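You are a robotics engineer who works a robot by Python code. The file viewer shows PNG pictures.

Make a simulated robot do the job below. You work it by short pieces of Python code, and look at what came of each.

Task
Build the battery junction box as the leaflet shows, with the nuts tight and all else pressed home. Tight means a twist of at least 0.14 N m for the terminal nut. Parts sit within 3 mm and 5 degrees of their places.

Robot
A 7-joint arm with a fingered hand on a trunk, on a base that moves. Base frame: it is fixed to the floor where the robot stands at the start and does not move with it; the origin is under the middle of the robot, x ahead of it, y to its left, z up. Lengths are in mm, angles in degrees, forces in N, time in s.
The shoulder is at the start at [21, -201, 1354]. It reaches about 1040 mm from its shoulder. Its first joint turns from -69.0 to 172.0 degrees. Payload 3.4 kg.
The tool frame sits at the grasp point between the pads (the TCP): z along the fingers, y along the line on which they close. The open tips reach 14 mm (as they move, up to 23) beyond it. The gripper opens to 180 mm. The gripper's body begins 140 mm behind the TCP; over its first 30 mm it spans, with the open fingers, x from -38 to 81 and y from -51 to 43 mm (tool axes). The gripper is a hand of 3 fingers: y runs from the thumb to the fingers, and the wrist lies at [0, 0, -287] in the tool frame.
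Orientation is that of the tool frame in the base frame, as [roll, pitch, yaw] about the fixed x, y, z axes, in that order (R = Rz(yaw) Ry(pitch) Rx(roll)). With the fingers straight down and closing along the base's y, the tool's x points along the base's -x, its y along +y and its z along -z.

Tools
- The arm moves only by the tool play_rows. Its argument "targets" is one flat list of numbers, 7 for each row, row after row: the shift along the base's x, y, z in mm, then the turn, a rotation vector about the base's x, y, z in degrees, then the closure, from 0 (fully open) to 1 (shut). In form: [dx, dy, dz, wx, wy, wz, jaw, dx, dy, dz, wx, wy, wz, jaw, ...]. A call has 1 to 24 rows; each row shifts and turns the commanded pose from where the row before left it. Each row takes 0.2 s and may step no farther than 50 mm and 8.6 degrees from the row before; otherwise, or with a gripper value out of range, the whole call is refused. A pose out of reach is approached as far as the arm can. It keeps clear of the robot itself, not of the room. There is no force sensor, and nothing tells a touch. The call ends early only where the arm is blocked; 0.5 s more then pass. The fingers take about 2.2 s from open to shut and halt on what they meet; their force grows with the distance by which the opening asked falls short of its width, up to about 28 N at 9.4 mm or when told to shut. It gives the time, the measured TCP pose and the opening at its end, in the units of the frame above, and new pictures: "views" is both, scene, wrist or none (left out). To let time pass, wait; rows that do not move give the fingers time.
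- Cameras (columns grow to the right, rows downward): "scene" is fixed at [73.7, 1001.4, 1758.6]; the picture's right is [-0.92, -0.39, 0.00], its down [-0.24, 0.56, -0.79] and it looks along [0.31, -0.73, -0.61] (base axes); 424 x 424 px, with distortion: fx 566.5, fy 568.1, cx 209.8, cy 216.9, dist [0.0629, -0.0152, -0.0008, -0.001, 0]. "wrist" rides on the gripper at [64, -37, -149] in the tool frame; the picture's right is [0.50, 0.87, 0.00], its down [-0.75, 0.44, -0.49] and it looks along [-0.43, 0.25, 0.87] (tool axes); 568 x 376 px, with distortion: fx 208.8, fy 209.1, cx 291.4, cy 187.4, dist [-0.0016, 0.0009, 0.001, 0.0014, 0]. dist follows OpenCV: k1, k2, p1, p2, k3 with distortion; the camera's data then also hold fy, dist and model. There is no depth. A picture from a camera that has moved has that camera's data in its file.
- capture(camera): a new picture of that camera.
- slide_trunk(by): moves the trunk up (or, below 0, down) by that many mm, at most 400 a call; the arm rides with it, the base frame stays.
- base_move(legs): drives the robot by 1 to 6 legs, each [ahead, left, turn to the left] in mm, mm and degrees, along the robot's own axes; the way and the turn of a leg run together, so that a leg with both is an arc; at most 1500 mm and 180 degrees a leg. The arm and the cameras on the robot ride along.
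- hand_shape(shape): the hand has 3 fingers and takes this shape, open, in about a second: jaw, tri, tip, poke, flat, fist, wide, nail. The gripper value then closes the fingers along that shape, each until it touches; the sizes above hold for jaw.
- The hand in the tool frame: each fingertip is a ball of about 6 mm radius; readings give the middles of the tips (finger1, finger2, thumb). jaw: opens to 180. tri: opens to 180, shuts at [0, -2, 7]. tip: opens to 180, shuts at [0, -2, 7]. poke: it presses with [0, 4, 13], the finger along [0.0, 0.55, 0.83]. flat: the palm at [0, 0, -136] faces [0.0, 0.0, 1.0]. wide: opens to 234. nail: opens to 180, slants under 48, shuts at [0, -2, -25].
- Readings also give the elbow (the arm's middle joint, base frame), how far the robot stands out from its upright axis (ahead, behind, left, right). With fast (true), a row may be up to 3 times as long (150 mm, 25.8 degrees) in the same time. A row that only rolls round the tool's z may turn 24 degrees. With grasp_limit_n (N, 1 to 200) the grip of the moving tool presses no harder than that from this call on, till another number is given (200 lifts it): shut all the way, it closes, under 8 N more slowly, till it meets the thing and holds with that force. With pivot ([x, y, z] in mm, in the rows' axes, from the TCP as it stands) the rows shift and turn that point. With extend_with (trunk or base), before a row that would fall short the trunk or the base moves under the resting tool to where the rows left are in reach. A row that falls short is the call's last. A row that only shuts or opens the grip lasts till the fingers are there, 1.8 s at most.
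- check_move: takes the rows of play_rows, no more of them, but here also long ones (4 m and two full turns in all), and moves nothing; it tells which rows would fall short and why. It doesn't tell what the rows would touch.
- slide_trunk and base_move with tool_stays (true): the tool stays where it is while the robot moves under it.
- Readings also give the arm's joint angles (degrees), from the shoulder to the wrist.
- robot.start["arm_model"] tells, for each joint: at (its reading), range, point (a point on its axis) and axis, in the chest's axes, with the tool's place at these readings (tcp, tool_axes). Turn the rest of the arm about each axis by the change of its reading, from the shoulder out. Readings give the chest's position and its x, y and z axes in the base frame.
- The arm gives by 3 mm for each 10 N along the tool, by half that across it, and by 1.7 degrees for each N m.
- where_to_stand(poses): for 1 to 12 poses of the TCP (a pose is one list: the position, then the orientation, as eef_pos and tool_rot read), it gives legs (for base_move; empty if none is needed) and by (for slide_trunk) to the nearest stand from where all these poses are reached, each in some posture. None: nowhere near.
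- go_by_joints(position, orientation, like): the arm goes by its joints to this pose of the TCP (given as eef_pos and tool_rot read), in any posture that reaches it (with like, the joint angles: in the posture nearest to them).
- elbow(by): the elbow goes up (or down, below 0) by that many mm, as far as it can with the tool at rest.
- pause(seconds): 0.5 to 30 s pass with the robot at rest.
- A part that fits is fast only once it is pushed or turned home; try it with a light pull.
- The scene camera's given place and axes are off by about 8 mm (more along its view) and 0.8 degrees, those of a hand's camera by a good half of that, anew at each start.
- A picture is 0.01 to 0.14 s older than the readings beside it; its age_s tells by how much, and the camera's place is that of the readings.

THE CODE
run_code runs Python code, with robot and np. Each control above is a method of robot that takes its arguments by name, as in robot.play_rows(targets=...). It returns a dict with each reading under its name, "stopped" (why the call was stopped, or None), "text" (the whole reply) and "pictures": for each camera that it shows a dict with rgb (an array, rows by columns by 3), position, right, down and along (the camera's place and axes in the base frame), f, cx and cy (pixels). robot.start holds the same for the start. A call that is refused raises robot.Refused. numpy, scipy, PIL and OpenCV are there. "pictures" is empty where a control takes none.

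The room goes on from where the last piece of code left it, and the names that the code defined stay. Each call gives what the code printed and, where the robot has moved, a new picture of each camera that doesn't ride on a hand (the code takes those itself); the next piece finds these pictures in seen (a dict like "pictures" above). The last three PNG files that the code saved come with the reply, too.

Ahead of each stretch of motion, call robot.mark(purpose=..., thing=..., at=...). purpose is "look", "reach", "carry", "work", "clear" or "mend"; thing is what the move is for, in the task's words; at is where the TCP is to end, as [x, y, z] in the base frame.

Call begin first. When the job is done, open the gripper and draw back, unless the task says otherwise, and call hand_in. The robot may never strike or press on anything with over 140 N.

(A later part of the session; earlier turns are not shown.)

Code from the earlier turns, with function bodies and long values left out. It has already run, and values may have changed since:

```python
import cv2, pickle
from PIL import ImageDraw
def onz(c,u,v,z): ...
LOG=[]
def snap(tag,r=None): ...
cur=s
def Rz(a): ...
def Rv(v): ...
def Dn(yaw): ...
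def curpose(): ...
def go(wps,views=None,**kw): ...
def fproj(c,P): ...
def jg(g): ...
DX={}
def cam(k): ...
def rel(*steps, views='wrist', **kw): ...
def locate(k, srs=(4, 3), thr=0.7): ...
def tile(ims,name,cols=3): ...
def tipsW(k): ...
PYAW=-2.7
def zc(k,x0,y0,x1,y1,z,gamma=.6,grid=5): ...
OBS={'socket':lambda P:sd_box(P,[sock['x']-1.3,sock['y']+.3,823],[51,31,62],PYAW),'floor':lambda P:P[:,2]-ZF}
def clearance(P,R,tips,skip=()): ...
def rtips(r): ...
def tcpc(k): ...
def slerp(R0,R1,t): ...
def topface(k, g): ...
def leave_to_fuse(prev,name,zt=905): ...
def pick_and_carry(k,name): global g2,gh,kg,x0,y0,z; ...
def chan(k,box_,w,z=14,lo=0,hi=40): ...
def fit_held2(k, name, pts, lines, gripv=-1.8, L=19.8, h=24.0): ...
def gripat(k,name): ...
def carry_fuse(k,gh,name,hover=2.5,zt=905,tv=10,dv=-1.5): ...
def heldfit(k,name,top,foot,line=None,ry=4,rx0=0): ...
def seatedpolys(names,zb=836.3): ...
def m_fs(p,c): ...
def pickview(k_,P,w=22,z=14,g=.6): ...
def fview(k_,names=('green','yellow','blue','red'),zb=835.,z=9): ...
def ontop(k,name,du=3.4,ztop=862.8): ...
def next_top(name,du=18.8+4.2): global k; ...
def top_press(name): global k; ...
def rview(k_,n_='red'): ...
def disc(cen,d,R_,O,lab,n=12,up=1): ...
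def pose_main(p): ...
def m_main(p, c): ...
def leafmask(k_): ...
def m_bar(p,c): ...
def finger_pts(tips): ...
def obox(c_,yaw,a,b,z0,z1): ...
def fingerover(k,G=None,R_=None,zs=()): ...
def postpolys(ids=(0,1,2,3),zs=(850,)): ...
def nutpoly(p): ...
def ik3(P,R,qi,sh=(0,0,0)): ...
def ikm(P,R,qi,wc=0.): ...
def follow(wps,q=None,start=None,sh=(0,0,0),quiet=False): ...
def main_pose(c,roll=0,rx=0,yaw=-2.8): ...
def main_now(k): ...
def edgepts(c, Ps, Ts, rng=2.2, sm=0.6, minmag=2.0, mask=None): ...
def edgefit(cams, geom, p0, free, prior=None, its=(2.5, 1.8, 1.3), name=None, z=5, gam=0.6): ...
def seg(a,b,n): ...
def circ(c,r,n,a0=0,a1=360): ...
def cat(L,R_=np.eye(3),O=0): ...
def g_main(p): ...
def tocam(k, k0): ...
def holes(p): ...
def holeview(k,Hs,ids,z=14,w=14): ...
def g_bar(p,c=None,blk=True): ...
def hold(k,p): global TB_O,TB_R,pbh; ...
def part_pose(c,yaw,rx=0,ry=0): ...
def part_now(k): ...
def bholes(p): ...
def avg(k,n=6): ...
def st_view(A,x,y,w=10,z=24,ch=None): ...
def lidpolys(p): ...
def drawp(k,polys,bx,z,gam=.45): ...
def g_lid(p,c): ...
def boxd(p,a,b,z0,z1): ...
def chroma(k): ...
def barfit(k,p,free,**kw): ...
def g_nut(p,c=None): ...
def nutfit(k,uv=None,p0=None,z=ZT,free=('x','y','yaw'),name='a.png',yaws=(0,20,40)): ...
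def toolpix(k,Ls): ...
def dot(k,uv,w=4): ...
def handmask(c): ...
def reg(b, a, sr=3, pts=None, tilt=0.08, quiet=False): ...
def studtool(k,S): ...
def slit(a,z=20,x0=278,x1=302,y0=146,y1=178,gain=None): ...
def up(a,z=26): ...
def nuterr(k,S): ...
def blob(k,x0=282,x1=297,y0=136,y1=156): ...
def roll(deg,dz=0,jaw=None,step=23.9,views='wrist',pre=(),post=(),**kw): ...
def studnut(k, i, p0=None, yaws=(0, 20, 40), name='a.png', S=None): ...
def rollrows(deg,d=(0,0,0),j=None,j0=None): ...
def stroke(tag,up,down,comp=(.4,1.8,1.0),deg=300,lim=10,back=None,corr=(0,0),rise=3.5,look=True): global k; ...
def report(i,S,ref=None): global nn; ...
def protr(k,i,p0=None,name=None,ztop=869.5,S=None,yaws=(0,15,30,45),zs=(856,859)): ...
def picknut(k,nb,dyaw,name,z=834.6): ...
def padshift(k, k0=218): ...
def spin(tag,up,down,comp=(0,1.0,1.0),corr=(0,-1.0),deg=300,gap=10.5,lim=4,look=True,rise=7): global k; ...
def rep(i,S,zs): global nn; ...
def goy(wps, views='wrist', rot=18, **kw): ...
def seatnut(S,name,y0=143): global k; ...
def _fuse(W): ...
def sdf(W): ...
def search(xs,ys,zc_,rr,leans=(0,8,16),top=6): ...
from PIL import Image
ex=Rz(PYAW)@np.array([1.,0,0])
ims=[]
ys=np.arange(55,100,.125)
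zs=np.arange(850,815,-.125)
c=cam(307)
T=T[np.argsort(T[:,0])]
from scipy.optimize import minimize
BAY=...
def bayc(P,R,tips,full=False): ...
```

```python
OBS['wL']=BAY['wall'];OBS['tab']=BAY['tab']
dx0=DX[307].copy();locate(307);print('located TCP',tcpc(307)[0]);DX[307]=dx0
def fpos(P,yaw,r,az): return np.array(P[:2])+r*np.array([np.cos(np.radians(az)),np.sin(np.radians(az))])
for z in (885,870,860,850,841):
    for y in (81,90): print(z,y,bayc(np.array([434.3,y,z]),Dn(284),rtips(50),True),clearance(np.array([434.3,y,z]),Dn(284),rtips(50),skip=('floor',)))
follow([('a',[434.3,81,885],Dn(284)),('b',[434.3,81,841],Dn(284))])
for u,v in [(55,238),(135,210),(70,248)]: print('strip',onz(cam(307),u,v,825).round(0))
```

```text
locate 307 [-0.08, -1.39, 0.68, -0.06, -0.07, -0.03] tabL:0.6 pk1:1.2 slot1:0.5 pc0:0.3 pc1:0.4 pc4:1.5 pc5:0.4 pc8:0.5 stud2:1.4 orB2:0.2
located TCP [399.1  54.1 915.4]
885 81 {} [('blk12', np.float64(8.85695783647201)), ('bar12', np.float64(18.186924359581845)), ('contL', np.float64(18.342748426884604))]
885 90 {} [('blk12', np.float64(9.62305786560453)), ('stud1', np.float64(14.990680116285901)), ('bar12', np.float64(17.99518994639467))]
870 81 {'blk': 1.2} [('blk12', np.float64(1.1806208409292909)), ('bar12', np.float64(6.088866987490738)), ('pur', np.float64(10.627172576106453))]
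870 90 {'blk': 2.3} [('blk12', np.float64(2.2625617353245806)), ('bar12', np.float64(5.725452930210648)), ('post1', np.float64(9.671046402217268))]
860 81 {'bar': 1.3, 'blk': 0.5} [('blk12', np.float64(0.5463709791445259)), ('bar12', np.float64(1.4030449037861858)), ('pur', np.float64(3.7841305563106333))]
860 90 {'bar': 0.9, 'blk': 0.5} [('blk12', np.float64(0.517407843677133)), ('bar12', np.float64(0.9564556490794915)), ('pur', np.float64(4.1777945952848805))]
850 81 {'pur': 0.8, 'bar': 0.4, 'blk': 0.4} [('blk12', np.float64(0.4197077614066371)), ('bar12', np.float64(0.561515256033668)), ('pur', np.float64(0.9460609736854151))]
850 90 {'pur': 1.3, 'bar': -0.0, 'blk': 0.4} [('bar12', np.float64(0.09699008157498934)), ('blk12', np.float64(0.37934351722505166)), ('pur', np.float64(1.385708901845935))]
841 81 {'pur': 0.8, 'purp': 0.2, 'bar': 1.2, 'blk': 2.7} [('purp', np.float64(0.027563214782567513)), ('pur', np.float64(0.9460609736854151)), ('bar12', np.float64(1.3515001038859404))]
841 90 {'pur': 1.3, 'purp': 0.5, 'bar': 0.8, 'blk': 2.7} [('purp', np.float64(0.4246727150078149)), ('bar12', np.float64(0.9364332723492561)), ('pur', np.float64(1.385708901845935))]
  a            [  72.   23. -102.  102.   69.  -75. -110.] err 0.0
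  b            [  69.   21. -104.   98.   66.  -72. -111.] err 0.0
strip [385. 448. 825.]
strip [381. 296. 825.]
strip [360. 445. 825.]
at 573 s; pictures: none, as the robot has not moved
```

```python
locate(307)
robot.mark(purpose='mend',thing='terminal nut',at=[427.3,82.5,841])
r=go([([427.3,82.5,880],Dn(292),jg(89),14)],'wrist',grasp_limit_n=7);snap('over channel',r);k=len(LOG)-1;avg(k,3);locate(k);print(tcpc(k)[0])
print(tipsW if 0 else '', (np.array(cur['fingertips'])@tcpc(k)[1].T+tcpc(k)[0]).round(1))
zc(k,200,40,420,200,8,.6,10).save('a.png')
```

```text
locate 307 [-0.08, -1.39, 0.68, -0.06, -0.07, -0.03] tabL:0.6 pk1:1.2 slot1:0.5 pc0:0.3 pc1:0.4 pc4:1.5 pc5:0.4 pc8:0.5 stud2:1.4 orB2:0.2
t 574.3 pos [426.6, 83.5, 879.9] rot [179.9, -0.2, -68.0] gap 74.8 stop None q [72.3, 21.8, -103.6, 102.7, 68.5, -75.2, -115.9]
   tips [[38.2, 22.0, 7.0], [-37.9, 21.5, 6.6], [0.6, -43.7, 7.6]]
pic 308 over channel [ 483.5   38.6 1030. ]
locate 308 [-0.47, -1.67, 0.29, -0.09, -0.14, -0.06] tabL:0.6 pc0:0.4 pc1:0.3 pc4:1.8 pc5:1.7 strip2:0.3 stud2:2.8 orB2:0.2 cornerLN:0.7
[426.8  83.4 879.3]
 [[420.7  39.8 872.4]
 [392.7 110.5 872.7]
 [467.5  99.2 871.7]]
at 574 s; pictures: scene, a.png
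```

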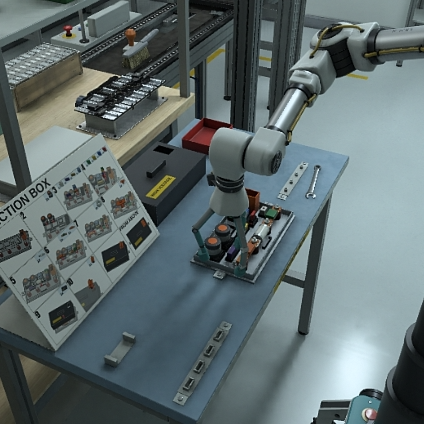

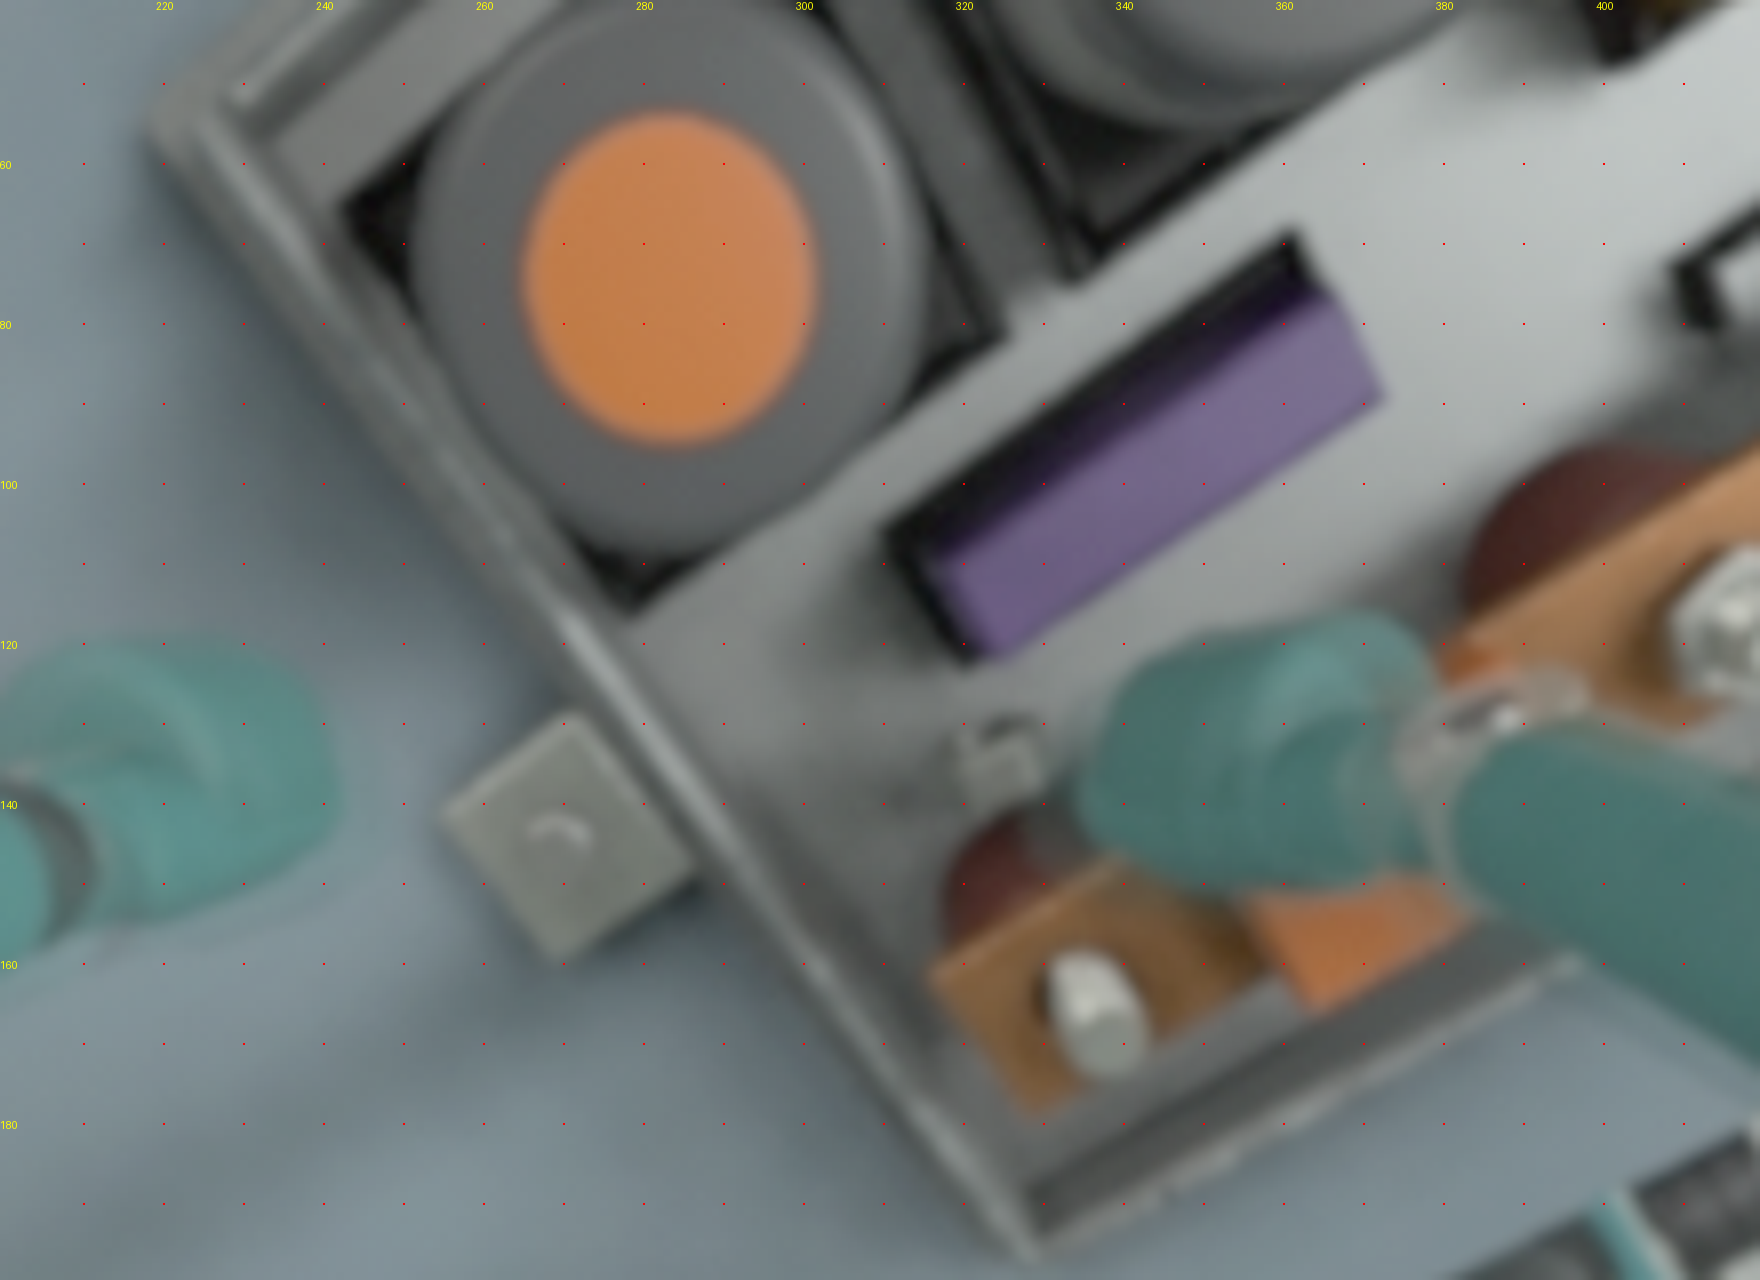

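```python
rr=robot.capture(camera='wrist');print({n:rr[n] for n in rr if n in('finger_gap','fingertips','eef_pos','time')})
reg(308,307)
def edgepoly(x,y,az,z0=825.3):
    a=np.array([np.cos(np.radians(az)),np.sin(np.radians(az)),0]);l=np.array([-a[1],a[0],0]);C=np.array([x,y,z0+6.6])
    H=[C+7.62*(np.cos(t)*l+np.sin(t)*np.array([0,0,1.])) for t in np.radians(np.arange(0,361,60))]
    return [np.array(H)+3.4*a,np.array(H)-3.4*a]+[np.array([h+3.4*a,h-3.4*a]) for h in H[:4]]
def showpoly(j,polys,C,hw=16,z=20,gam=.7):
    cj=cam(j);uv=fproj(cj,np.array(C,float))[0];x0,y0=int(uv[0]-hw),int(uv[1]-hw);a=cj['rgb'][y0:y0+2*hw,x0:x0+2*hw].astype('f4');lo,hi=np.percentile(a,[2,99.5]);a=np.clip((a-lo)/(hi-lo),0,1)**gam*255
    I=Image.fromarray(a.astype('u1')).resize((2*hw*z,)*2,Image.BICUBIC);d=ImageDraw.Draw(I)
    for P in polys:
        q=(fproj(cj,np.array(P))-[x0-.5,y0-.5])*z;d.line([tuple(t) for t in q],fill=(255,0,0),width=1)
    return I
tile([showpoly(j,pl,[418,50,832]) for pl in ([],edgepoly(418,50.2,343)) for j in (305,307,308)],'a.png',3)
```

```text
{}
reg 308<-307 n 7 med 0.16 TCP [426.56, 83.13, 879.76]
at 574 s; pictures: a.png
```

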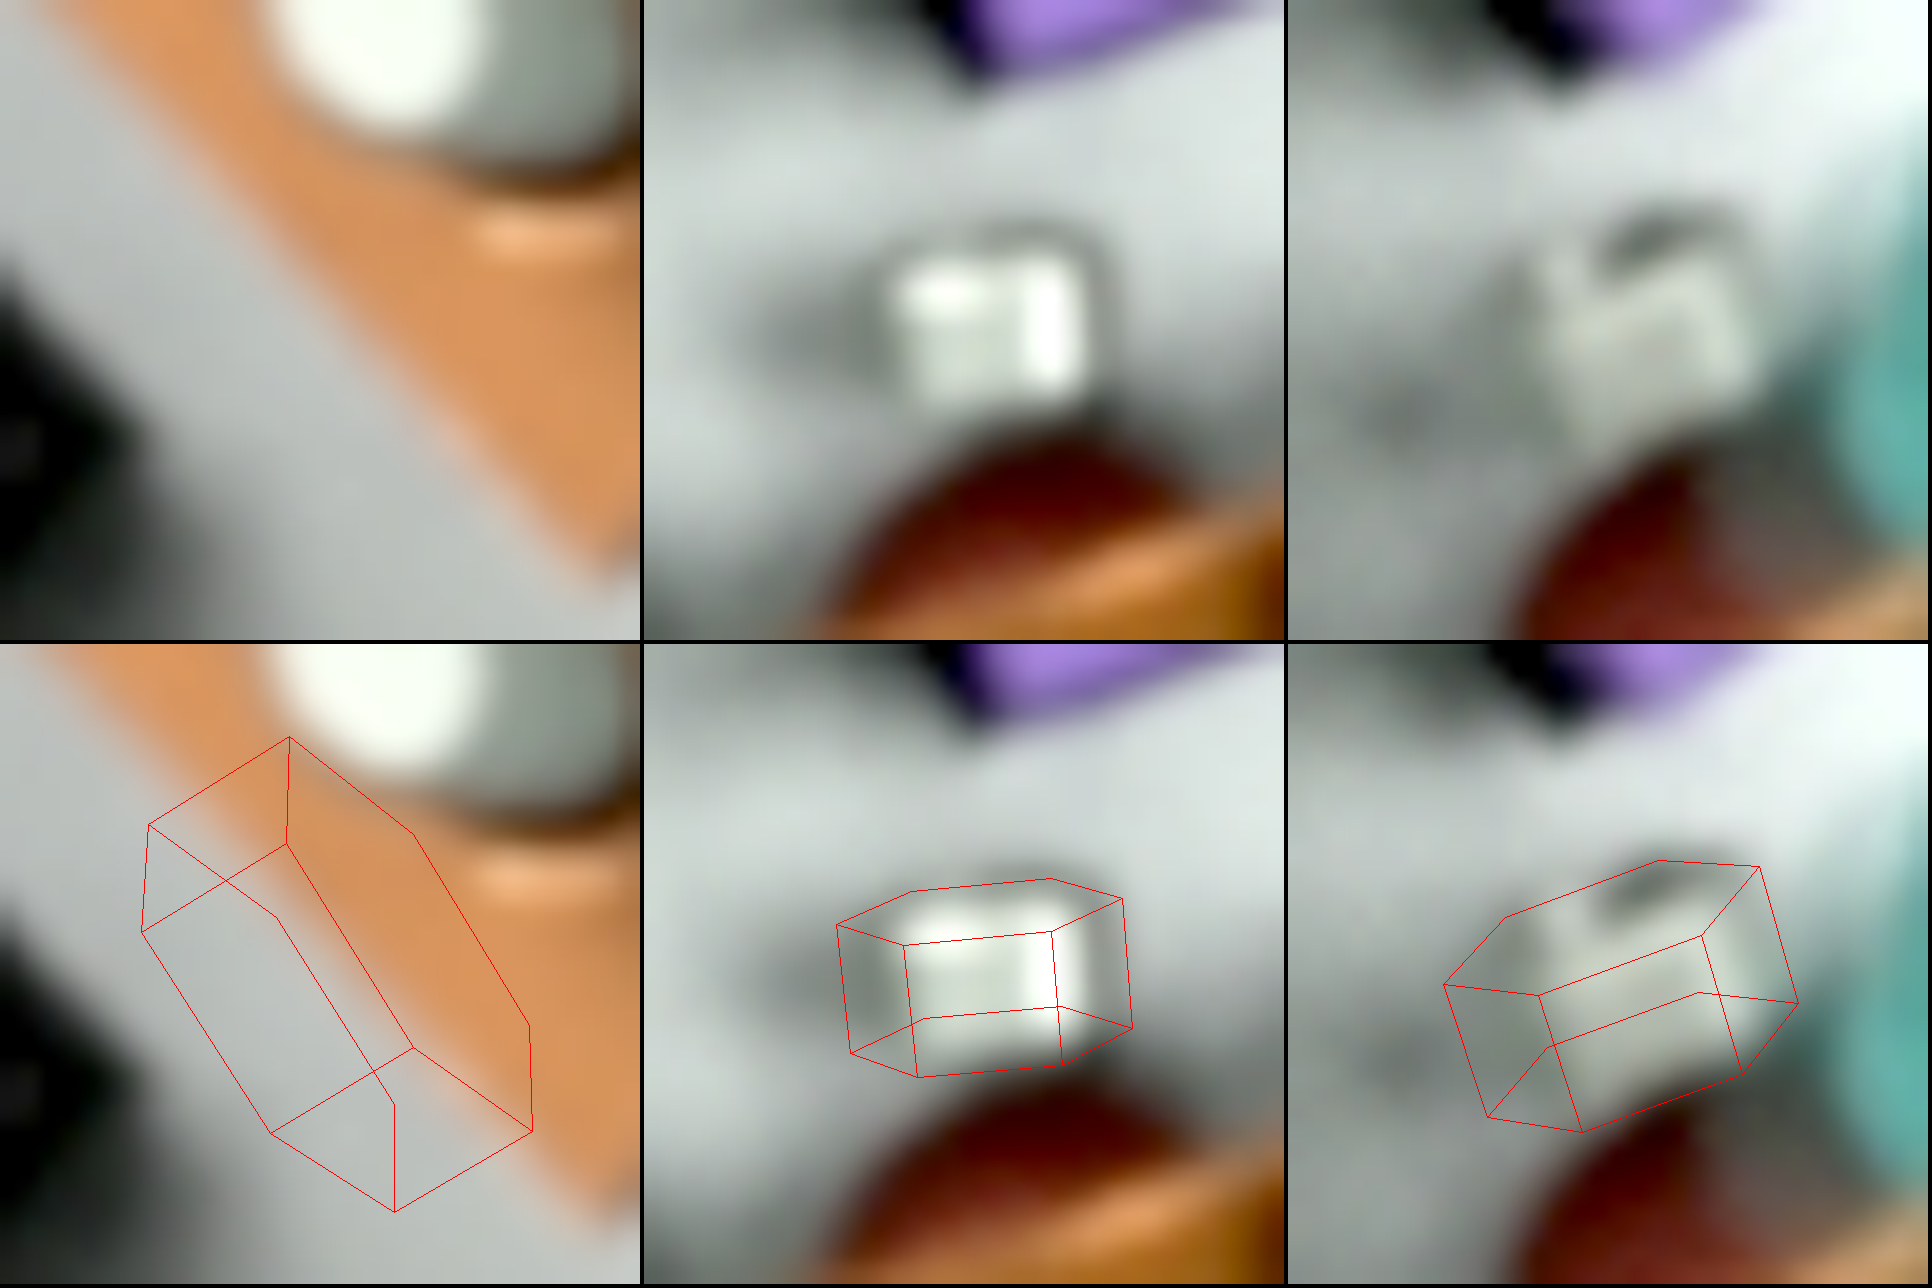

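```python
def tw(k): 
    P,R=tcpc(k);return np.array(LOG[k]['tips'])@R.T+P
r=rel((.4,-.6,-22,0,None,3));snap('in channel',r);k=len(LOG)-1;avg(k,2);reg(k,k-1);print(tw(k).round(1))
zc(k,260,90,400,190,10,.6,10).save('a.png')
```

```text
t 575.5 pos [427.6, 82.6, 858.4] rot [179.9, -0.2, -68.0] gap 89.7 stop None q [70.6, 21.2, -104.4, 100.3, 67.1, -73.5, -116.9]
   tips [[45.4, 26.2, 7.2], [-44.6, 25.4, 6.5], [0.4, -51.1, 6.8]]
pic 309 in channel [ 486.    37.4 1008.7]
reg 309<-308 n 8 med 0.09 TCP [428.24, 82.58, 858.01]
[[420.9  30.7 850.6]
 [388.1 114.5 851.4]
 [475.8 101.3 851.5]]
at 576 s; pictures: scene, a.png
```

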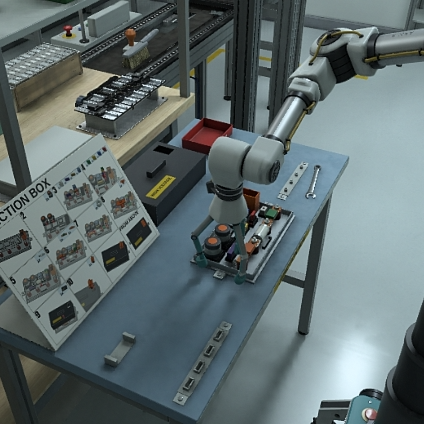

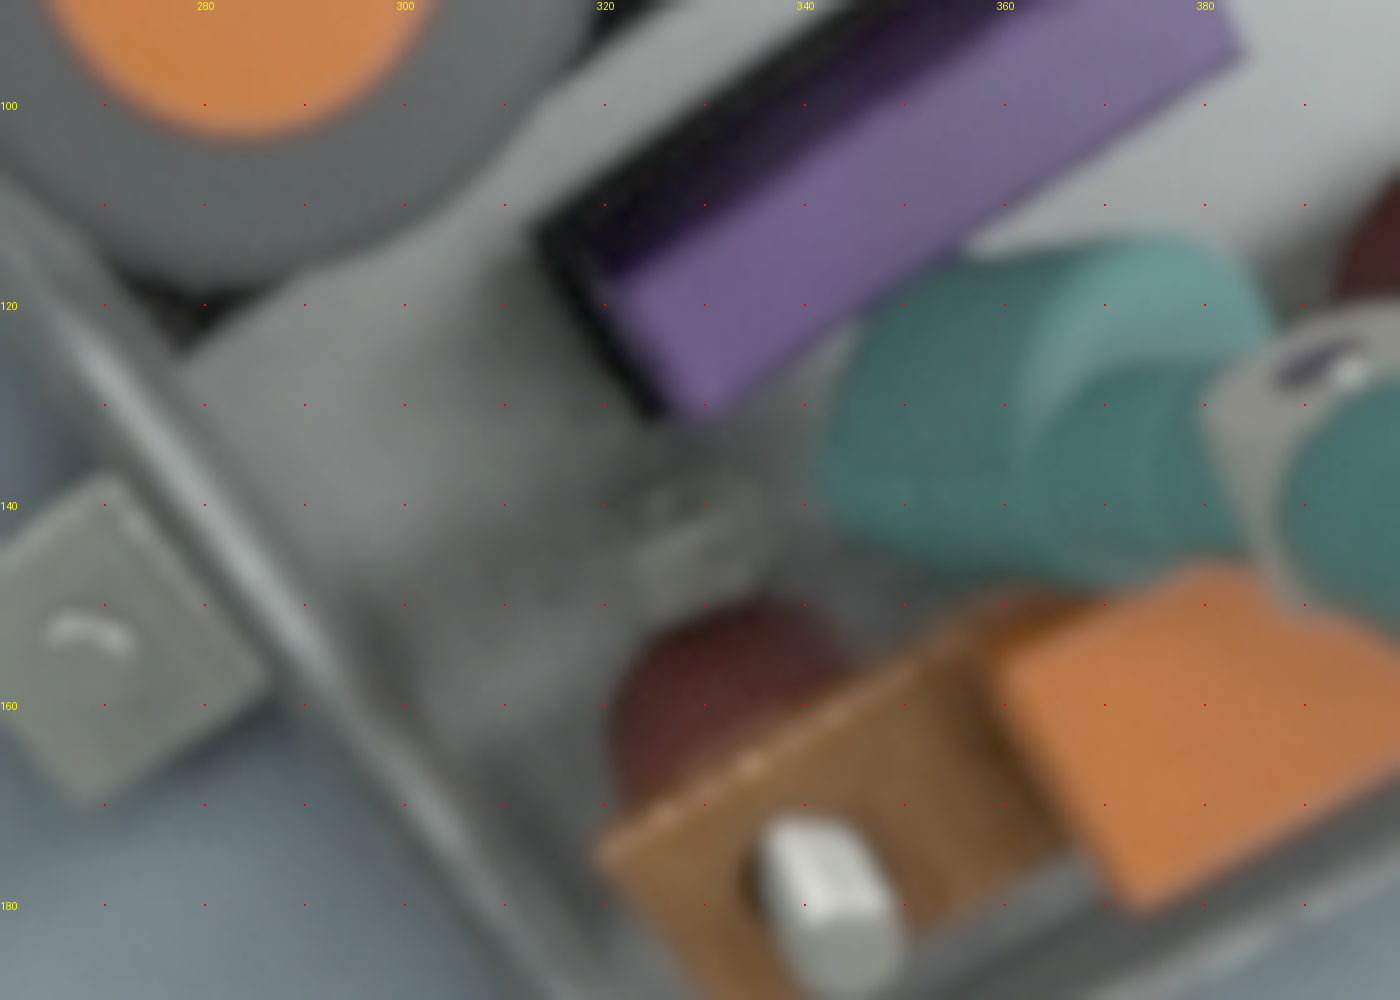

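```python
r=rel((-.7,2,-16.7,0,None,2),(.2,10.3,0,0,None,4));snap('pushed',r);k=len(LOG)-1;avg(k,4);reg(k,k-1);print(tw(k).round(1))
tile([showpoly(k,pl,[419,55,832],hw=24,z=16) for pl in ([],edgepoly(418.7,55.5,350))],'a.png',2)
```

```text
t 577.2 pos [425.5, 95.8, 841.7] rot [179.9, -0.2, -68.0] gap 89.7 stop None q [69.1, 18.9, -104.9, 97.4, 66.1, -72.6, -116.7]
   tips [[45.4, 26.2, 7.2], [-44.6, 25.4, 6.5], [0.4, -51.1, 6.8]]
pic 310 pushed [484.8  50.7 990.8]
reg 310<-309 n 5 med 0.06 TCP [427.24, 95.63, 841.12]
[[420.   43.7 833.7]
 [387.  127.5 834.5]
 [474.8 114.4 834.6]]
at 577 s; pictures: scene, a.png
```

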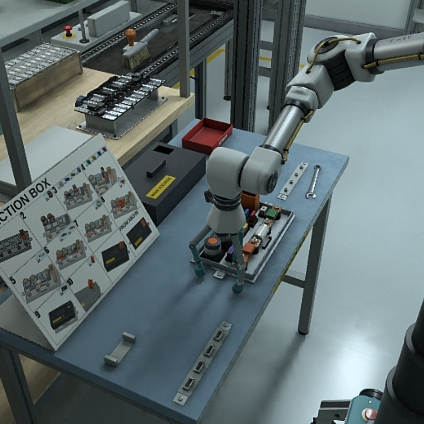

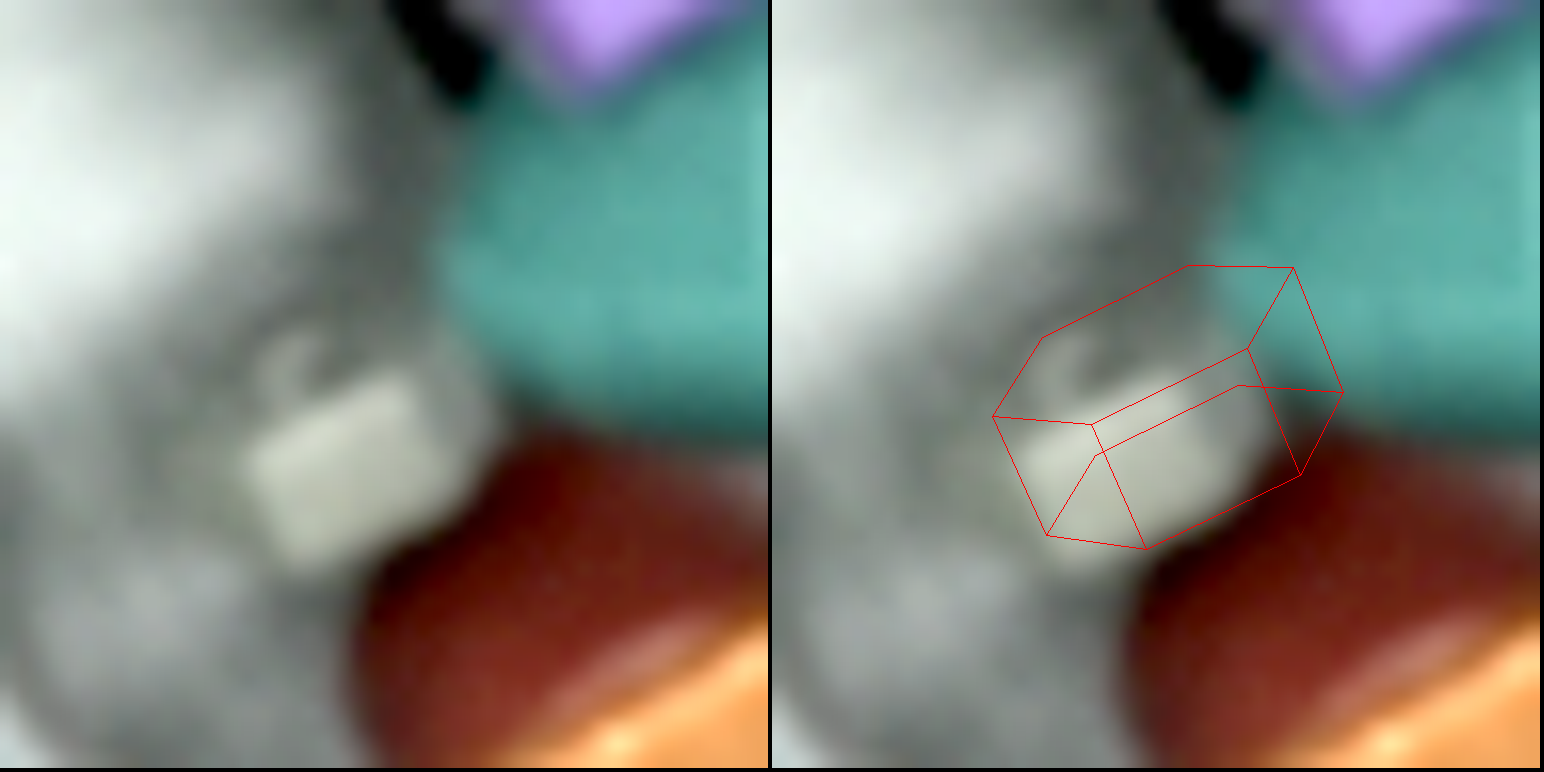

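```python
def unpoly(j,C,pts,zz,hw=24,z=16):
    cj=cam(j);uv=fproj(cj,np.array(C,float))[0];x0,y0=int(uv[0]-hw),int(uv[1]-hw)
    return np.array([onz(cj,x0-.5+a/z,y0-.5+b/z,zz) for a,b in pts])
Q=unpoly(k,[419,55,832],[(243,458),(402,372),(462,488),(298,580)],838.5);print(Q.round(1),Q.mean(0))
tile([showpoly(k,pl,[419,55,832],hw=24,z=16) for pl in (edgepoly(*Q.mean(0)[:2],352),)],'a.png',2)
```

```text
[[423.5  62.3 838.5]
 [422.5  54.4 838.5]
 [416.1  55.1 838.5]
 [416.9  63.5 838.5]] [419.8  58.8 838.5]
at 577 s; pictures: a.png
```

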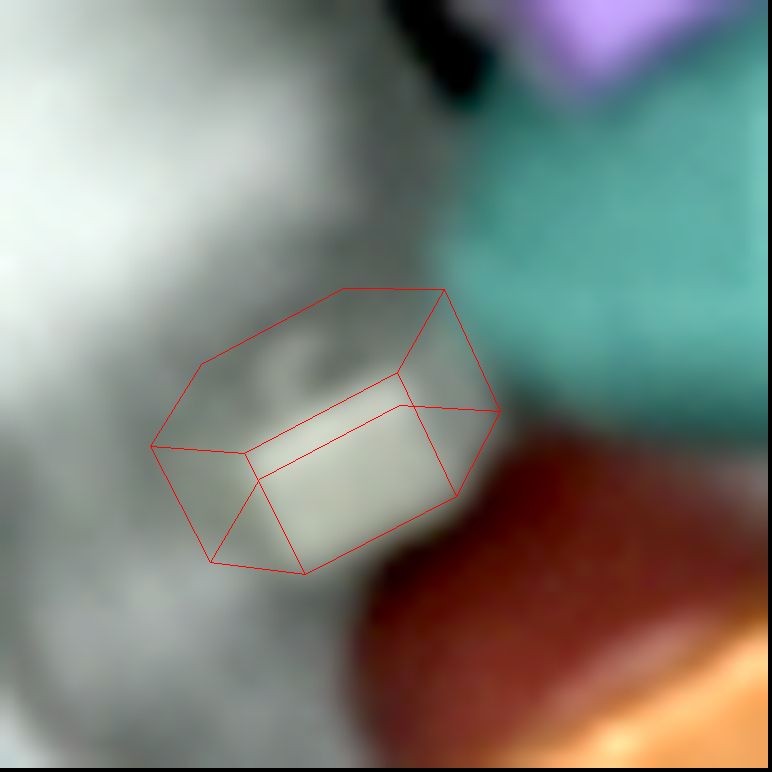

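```python
r=rel((.4,-1,5,0,None,1),(.2,3,10,0,None,1),(0,13.5,0,0,None,1),(0,0,-4.6,0,None,2));snap('on nut top',r);k=len(LOG)-1;avg(k,4);reg(k,k-1);print(tw(k).round(1))
tile([showpoly(k,pl,[423,57,834],hw=24,z=16) for pl in ([],edgepoly(419.8,58.8,353))],'a.png',2)
```

```text
t 578.8 pos [427.1, 110.4, 852.6] rot [179.9, -0.3, -68.0] gap 89.6 stop None q [69.7, 17.3, -104.1, 97.1, 67.0, -73.9, -116.1]
   tips [[45.4, 26.2, 7.2], [-44.6, 25.4, 6.5], [0.4, -51.1, 6.8]]
pic 311 on nut top [ 484.7   66.4 1003. ]
reg 311<-310 n 6 med 0.09 TCP [428.21, 110.63, 852.28]
[[420.9  58.8 844.9]
 [388.  142.5 845.8]
 [475.8 129.4 845.6]]
at 579 s; pictures: scene, a.png
```

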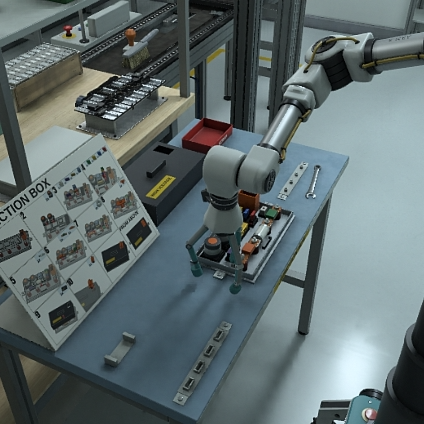

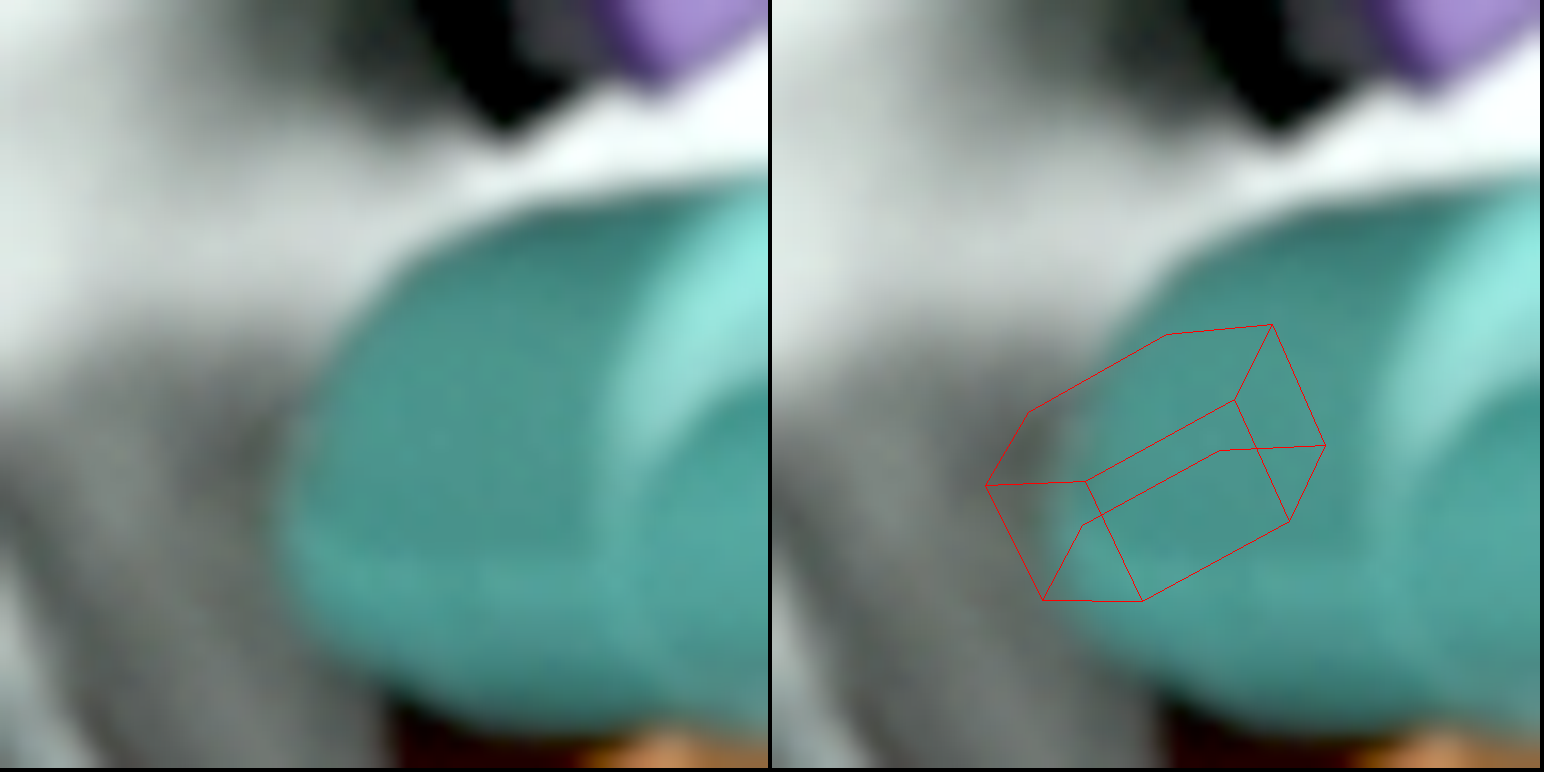

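```python
r=rel((0,.3,-1.3,0,None,1),(9,-1.0,0,0,None,4));snap('dragged',r);k=len(LOG)-1;avg(k,3);reg(k,k-1);print(tw(k).round(1))
tile([showpoly(k,pl,[423,57,834],hw=24,z=16) for pl in ([],edgepoly(419.8,58.8,353))],'a.png',2)
```

```text
t 581.0 pos [436.8, 109.3, 851.4] rot [-180.0, -0.2, -68.0] gap 89.2 stop None q [69.7, 16.8, -103.8, 95.2, 67.6, -73.5, -117.6]
   tips [[44.3, 24.4, 7.3], [-44.6, 25.4, 6.5], [0.4, -51.1, 6.8]]
pic 312 dragged [ 495.    64.7 1001.5]
reg 312<-311 n 6 med 0.12 TCP [437.69, 110.24, 850.72]
[[431.6  60.1 843.2]
 [397.5 142.2 844.2]
 [485.3 129.  844.2]]
at 581 s; pictures: scene, a.png
```

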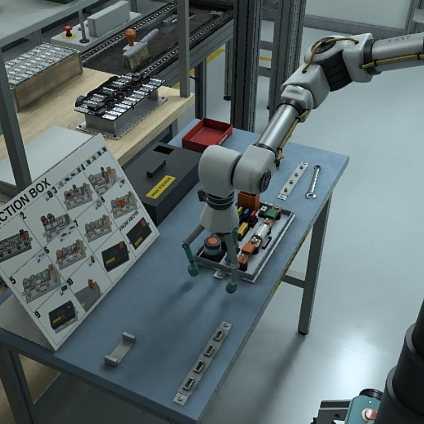

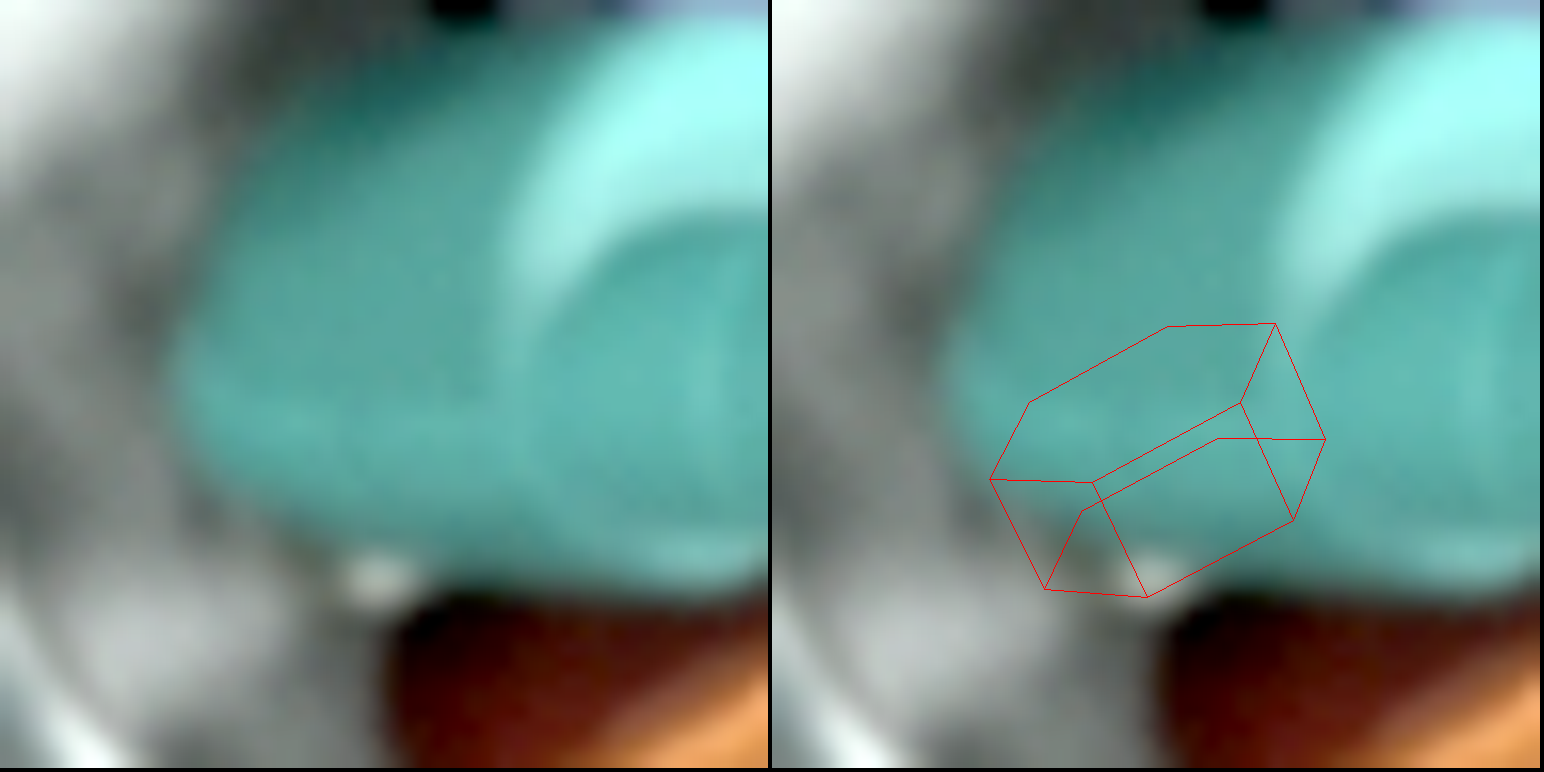

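```python
r=rel((0,1.5,4,0,None,1),(-11.3,1.5,0,0,None,2),(0,0,-5.6,0,None,2));snap('on nut top 2',r);k=len(LOG)-1;avg(k,3);reg(k,k-1);print(tw(k).round(1))
tile([showpoly(k,pl,[423,57,834],hw=24,z=16) for pl in ([],edgepoly(419.8,58.8,353))],'a.png',2)
```

```text
t 582.2 pos [425.3, 111.7, 852.6] rot [179.9, -0.4, -67.8] gap 89.2 stop None q [69.4, 16.9, -104.0, 96.9, 66.8, -74.1, -115.9]
   tips [[44.3, 24.4, 7.3], [-44.6, 25.4, 6.5], [0.4, -51.1, 6.8]]
pic 313 on nut top 2 [ 484.2   69.5 1002.1]
reg 313<-312 n 7 med 0.25 TCP [426.88, 113.21, 851.27]
[[421.   63.  844. ]
 [386.5 144.9 844.8]
 [474.3 132.2 844.4]]
at 582 s; pictures: scene, a.png
```

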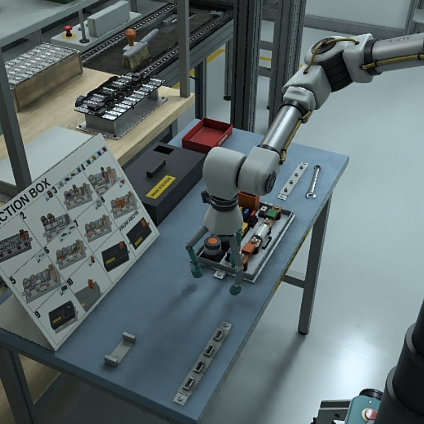

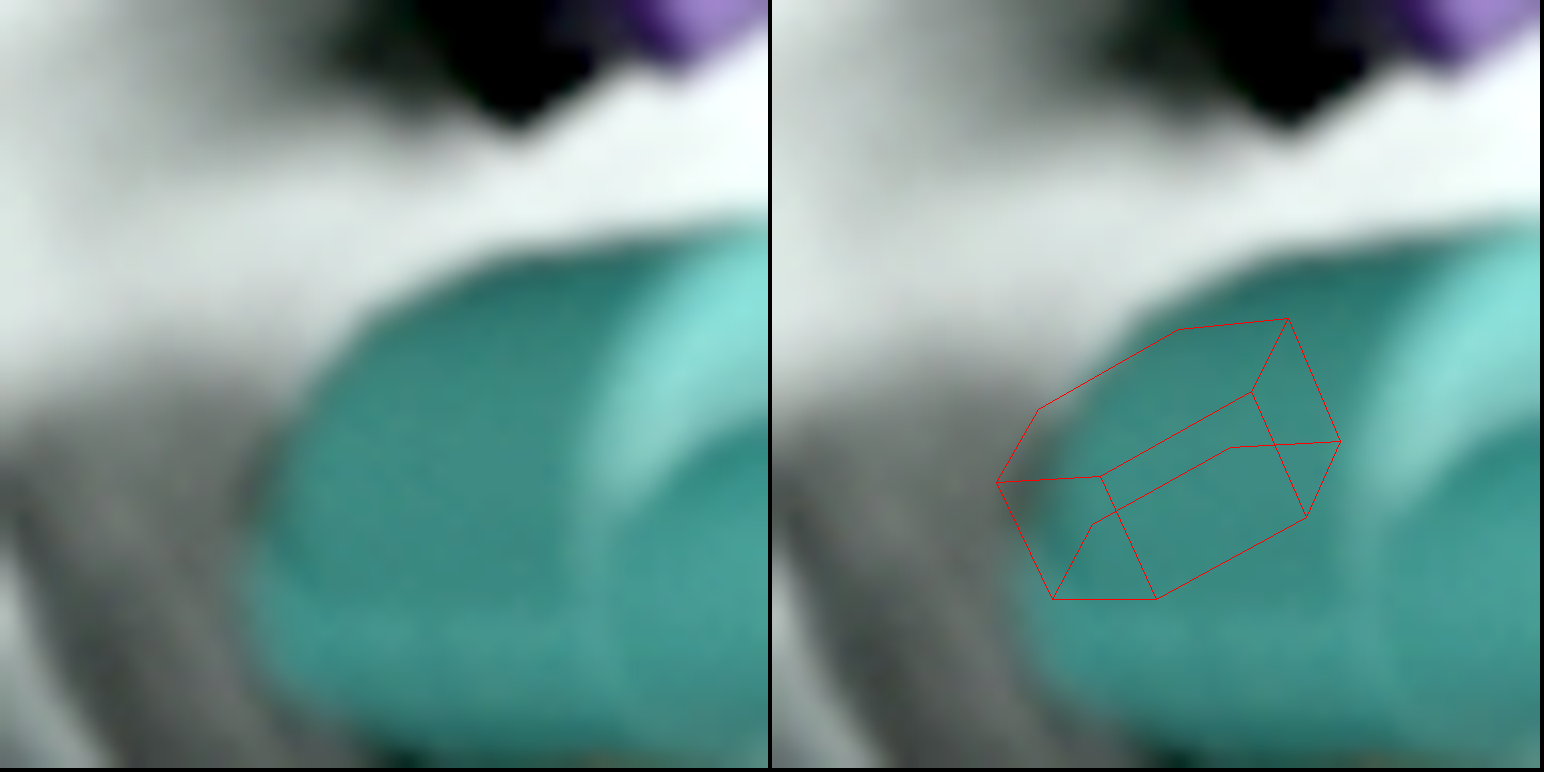

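```python
r=rel((13,-.6,0.5,0,None,5));snap('dragged 2',r);k=len(LOG)-1;avg(k,3);reg(k,k-1);print(tw(k).round(1))
tile([showpoly(k,pl,[423,57,834],hw=24,z=16) for pl in ([],edgepoly(419.8,58.8,353))],'a.png',2)
```

```text
t 584.3 pos [438.9, 112.4, 849.8] rot [-179.9, -0.1, -67.8] gap 89.9 stop None q [70.0, 16.2, -104.4, 94.4, 68.0, -72.9, -117.7]
   tips [[46.0, 25.8, 6.8], [-44.6, 25.4, 6.5], [0.4, -51.1, 6.8]]
pic 314 dragged 2 [496.9  67.8 999.5]
reg 314<-313 n 7 med 0.17 TCP [439.41, 112.6, 849.65]
[[433.   60.3 842.5]
 [399.  144.3 843.3]
 [486.9 131.6 843.1]]
at 584 s; pictures: scene, a.png
```

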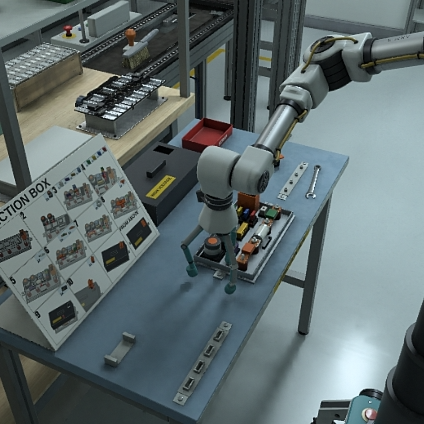

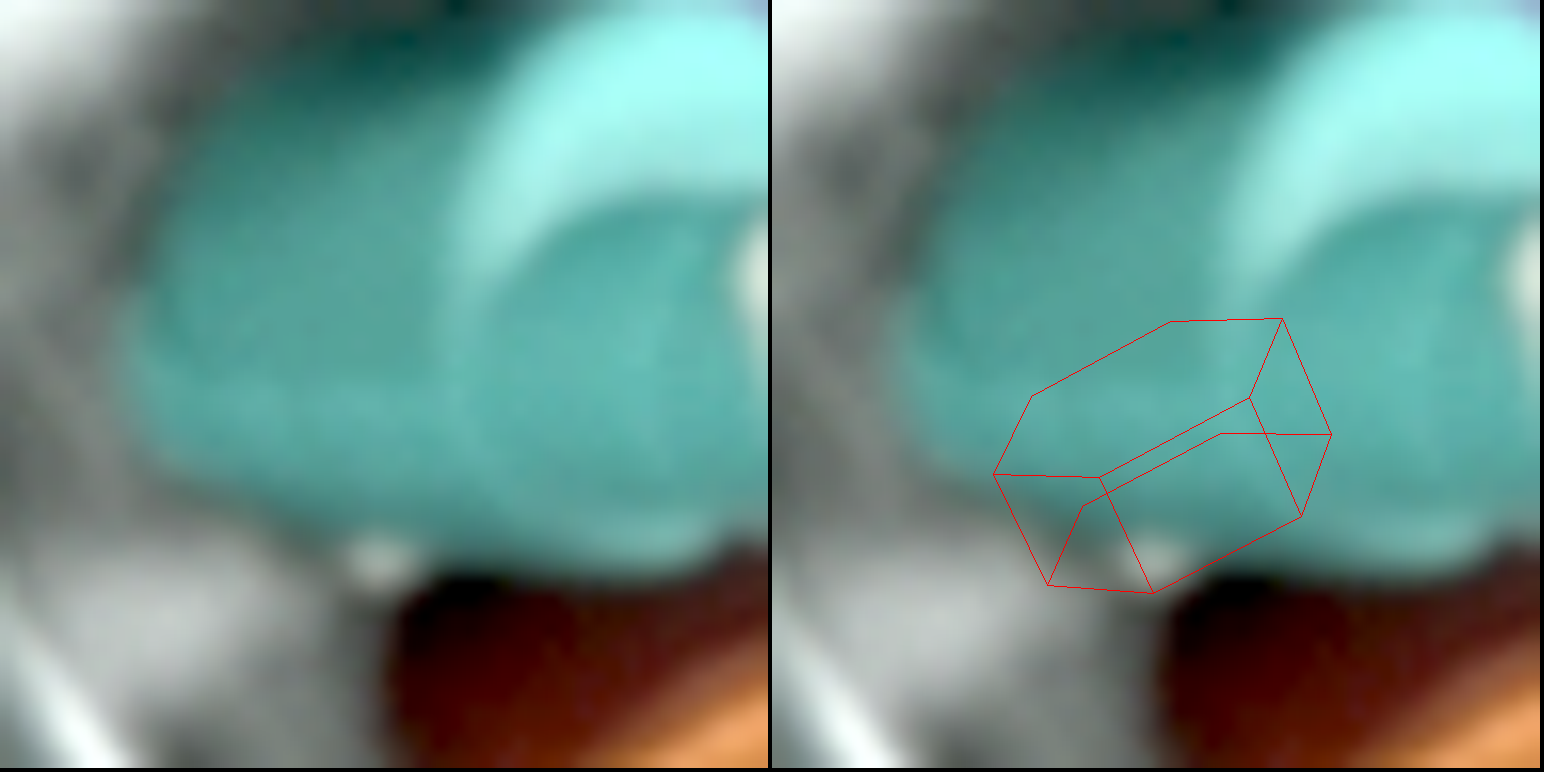

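```python
rT=54.;az=352
PT=np.r_[np.array([419.5,58.8])-rT*np.array([np.cos(np.radians(az)),np.sin(np.radians(az))]),851]
print(PT)
for d in (0,5,10):
    for z in (865,858,849): print(d,z,[(n,round(float(v),1)) for n,v in clearance(np.r_[PT[:2]+[d,-d*.12],z],Dn(262),rtips(rT),skip=('floor',))])
P0,R0=curpose()
W=[([434,110,880],Dn(292),None,18),([418,100,893],Dn(286),None,20),([PT[0]+8,PT[1]+3,893],Dn(266),jg(95),25),([PT[0]+1,PT[1],878],Dn(262),jg(95),18),([PT[0],PT[1],860],Dn(262),None,10)]
p,R=P0,R0
for w in W:
    m=min((clearance(p+(np.array(w[0])-p)*t,slerp(R,w[1],t),rtips(52),skip=('floor',))[0] for t in np.linspace(0,1,8)),key=lambda a:a[1]);print(w[0],m);p,R=np.array(w[0],float),w[1]
```

```text
[366.   66.3 851. ]
0 865 [('bar12', 5.5), ('post1', 5.9), ('pur', 12.3)]
0 858 [('post1', 4.0), ('bar12', 5.0), ('pur', 9.0)]
0 849 [('post1', 4.0), ('bar12', 6.9), ('pur', 6.9)]
5 865 [('pur', 9.9), ('post1', 10.3), ('bar12', 10.4)]
5 858 [('pur', 6.4), ('post1', 8.9), ('bar12', 10.0)]
5 849 [('pur', 4.3), ('purp', 7.4), ('post1', 8.9)]
10 865 [('pur', 8.8), ('post1', 14.9), ('bar12', 15.3)]
10 858 [('pur', 5.2), ('wN', 11.0), ('wL', 13.3)]
10 849 [('pur', 3.3), ('wN', 7.1), ('purp', 7.1)]
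[434, 110, 880] ('pur', np.float64(5.266536987416379))
[418, 100, 893] ('stud1', np.float64(7.6714871694228455))
[np.float64(374.0255242879552), np.float64(69.31534745184355), 893] ('stud1', np.float64(9.455446932795788))
[np.float64(367.0255242879552), np.float64(66.31534745184355), 878] ('stud1', np.float64(11.626318676099665))
[np.float64(366.0255242879552), np.float64(66.31534745184355), 860] ('post1', np.float64(2.2855356869376218))
at 584 s; pictures: none, as the robot has not moved
```

```python
robot.mark(purpose='mend',thing='terminal nut',at=[366,66.3,851])
r=go(W,'wrist');snap('thumb over nut',r);k=len(LOG)-1;avg(k,4);locate(k);print(tcpc(k)[0]);reg(k,309);print(tw(k).round(1))
tile([showpoly(k,pl,[421,58,838],hw=30,z=14) for pl in ([],edgepoly(419.8,58.8,353))],'a.png',2)
```

```text
t 587.0 pos [365.4, 66.7, 860.0] rot [-179.9, -0.3, -97.9] gap 95.1 stop None q [65.7, 26.6, -102.7, 112.2, 60.0, -78.1, -80.3]
   tips [[45.9, 27.0, 7.2], [-47.0, 27.0, 7.1], [-0.4, -53.7, 7.1]]
pic 315 thumb over nut [ 393.    -1.4 1010.4]
locate 315 [0.06, -0.35, 0.69, -0.09, 0.06, -0.04] slot1:0.1 strip2:0.4 stud1:0.3 orB2:0.2 cornerLN:0.2
[365.1  66.3 859.8]
reg 315<-309 n 3 med 0.06 TCP [365.5, 66.53, 858.23]
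[[332.5  24.8 850.6]
 [345.2 116.8 851.3]
 [418.8  59.6 851.4]]
at 587 s; pictures: scene, a.png
```

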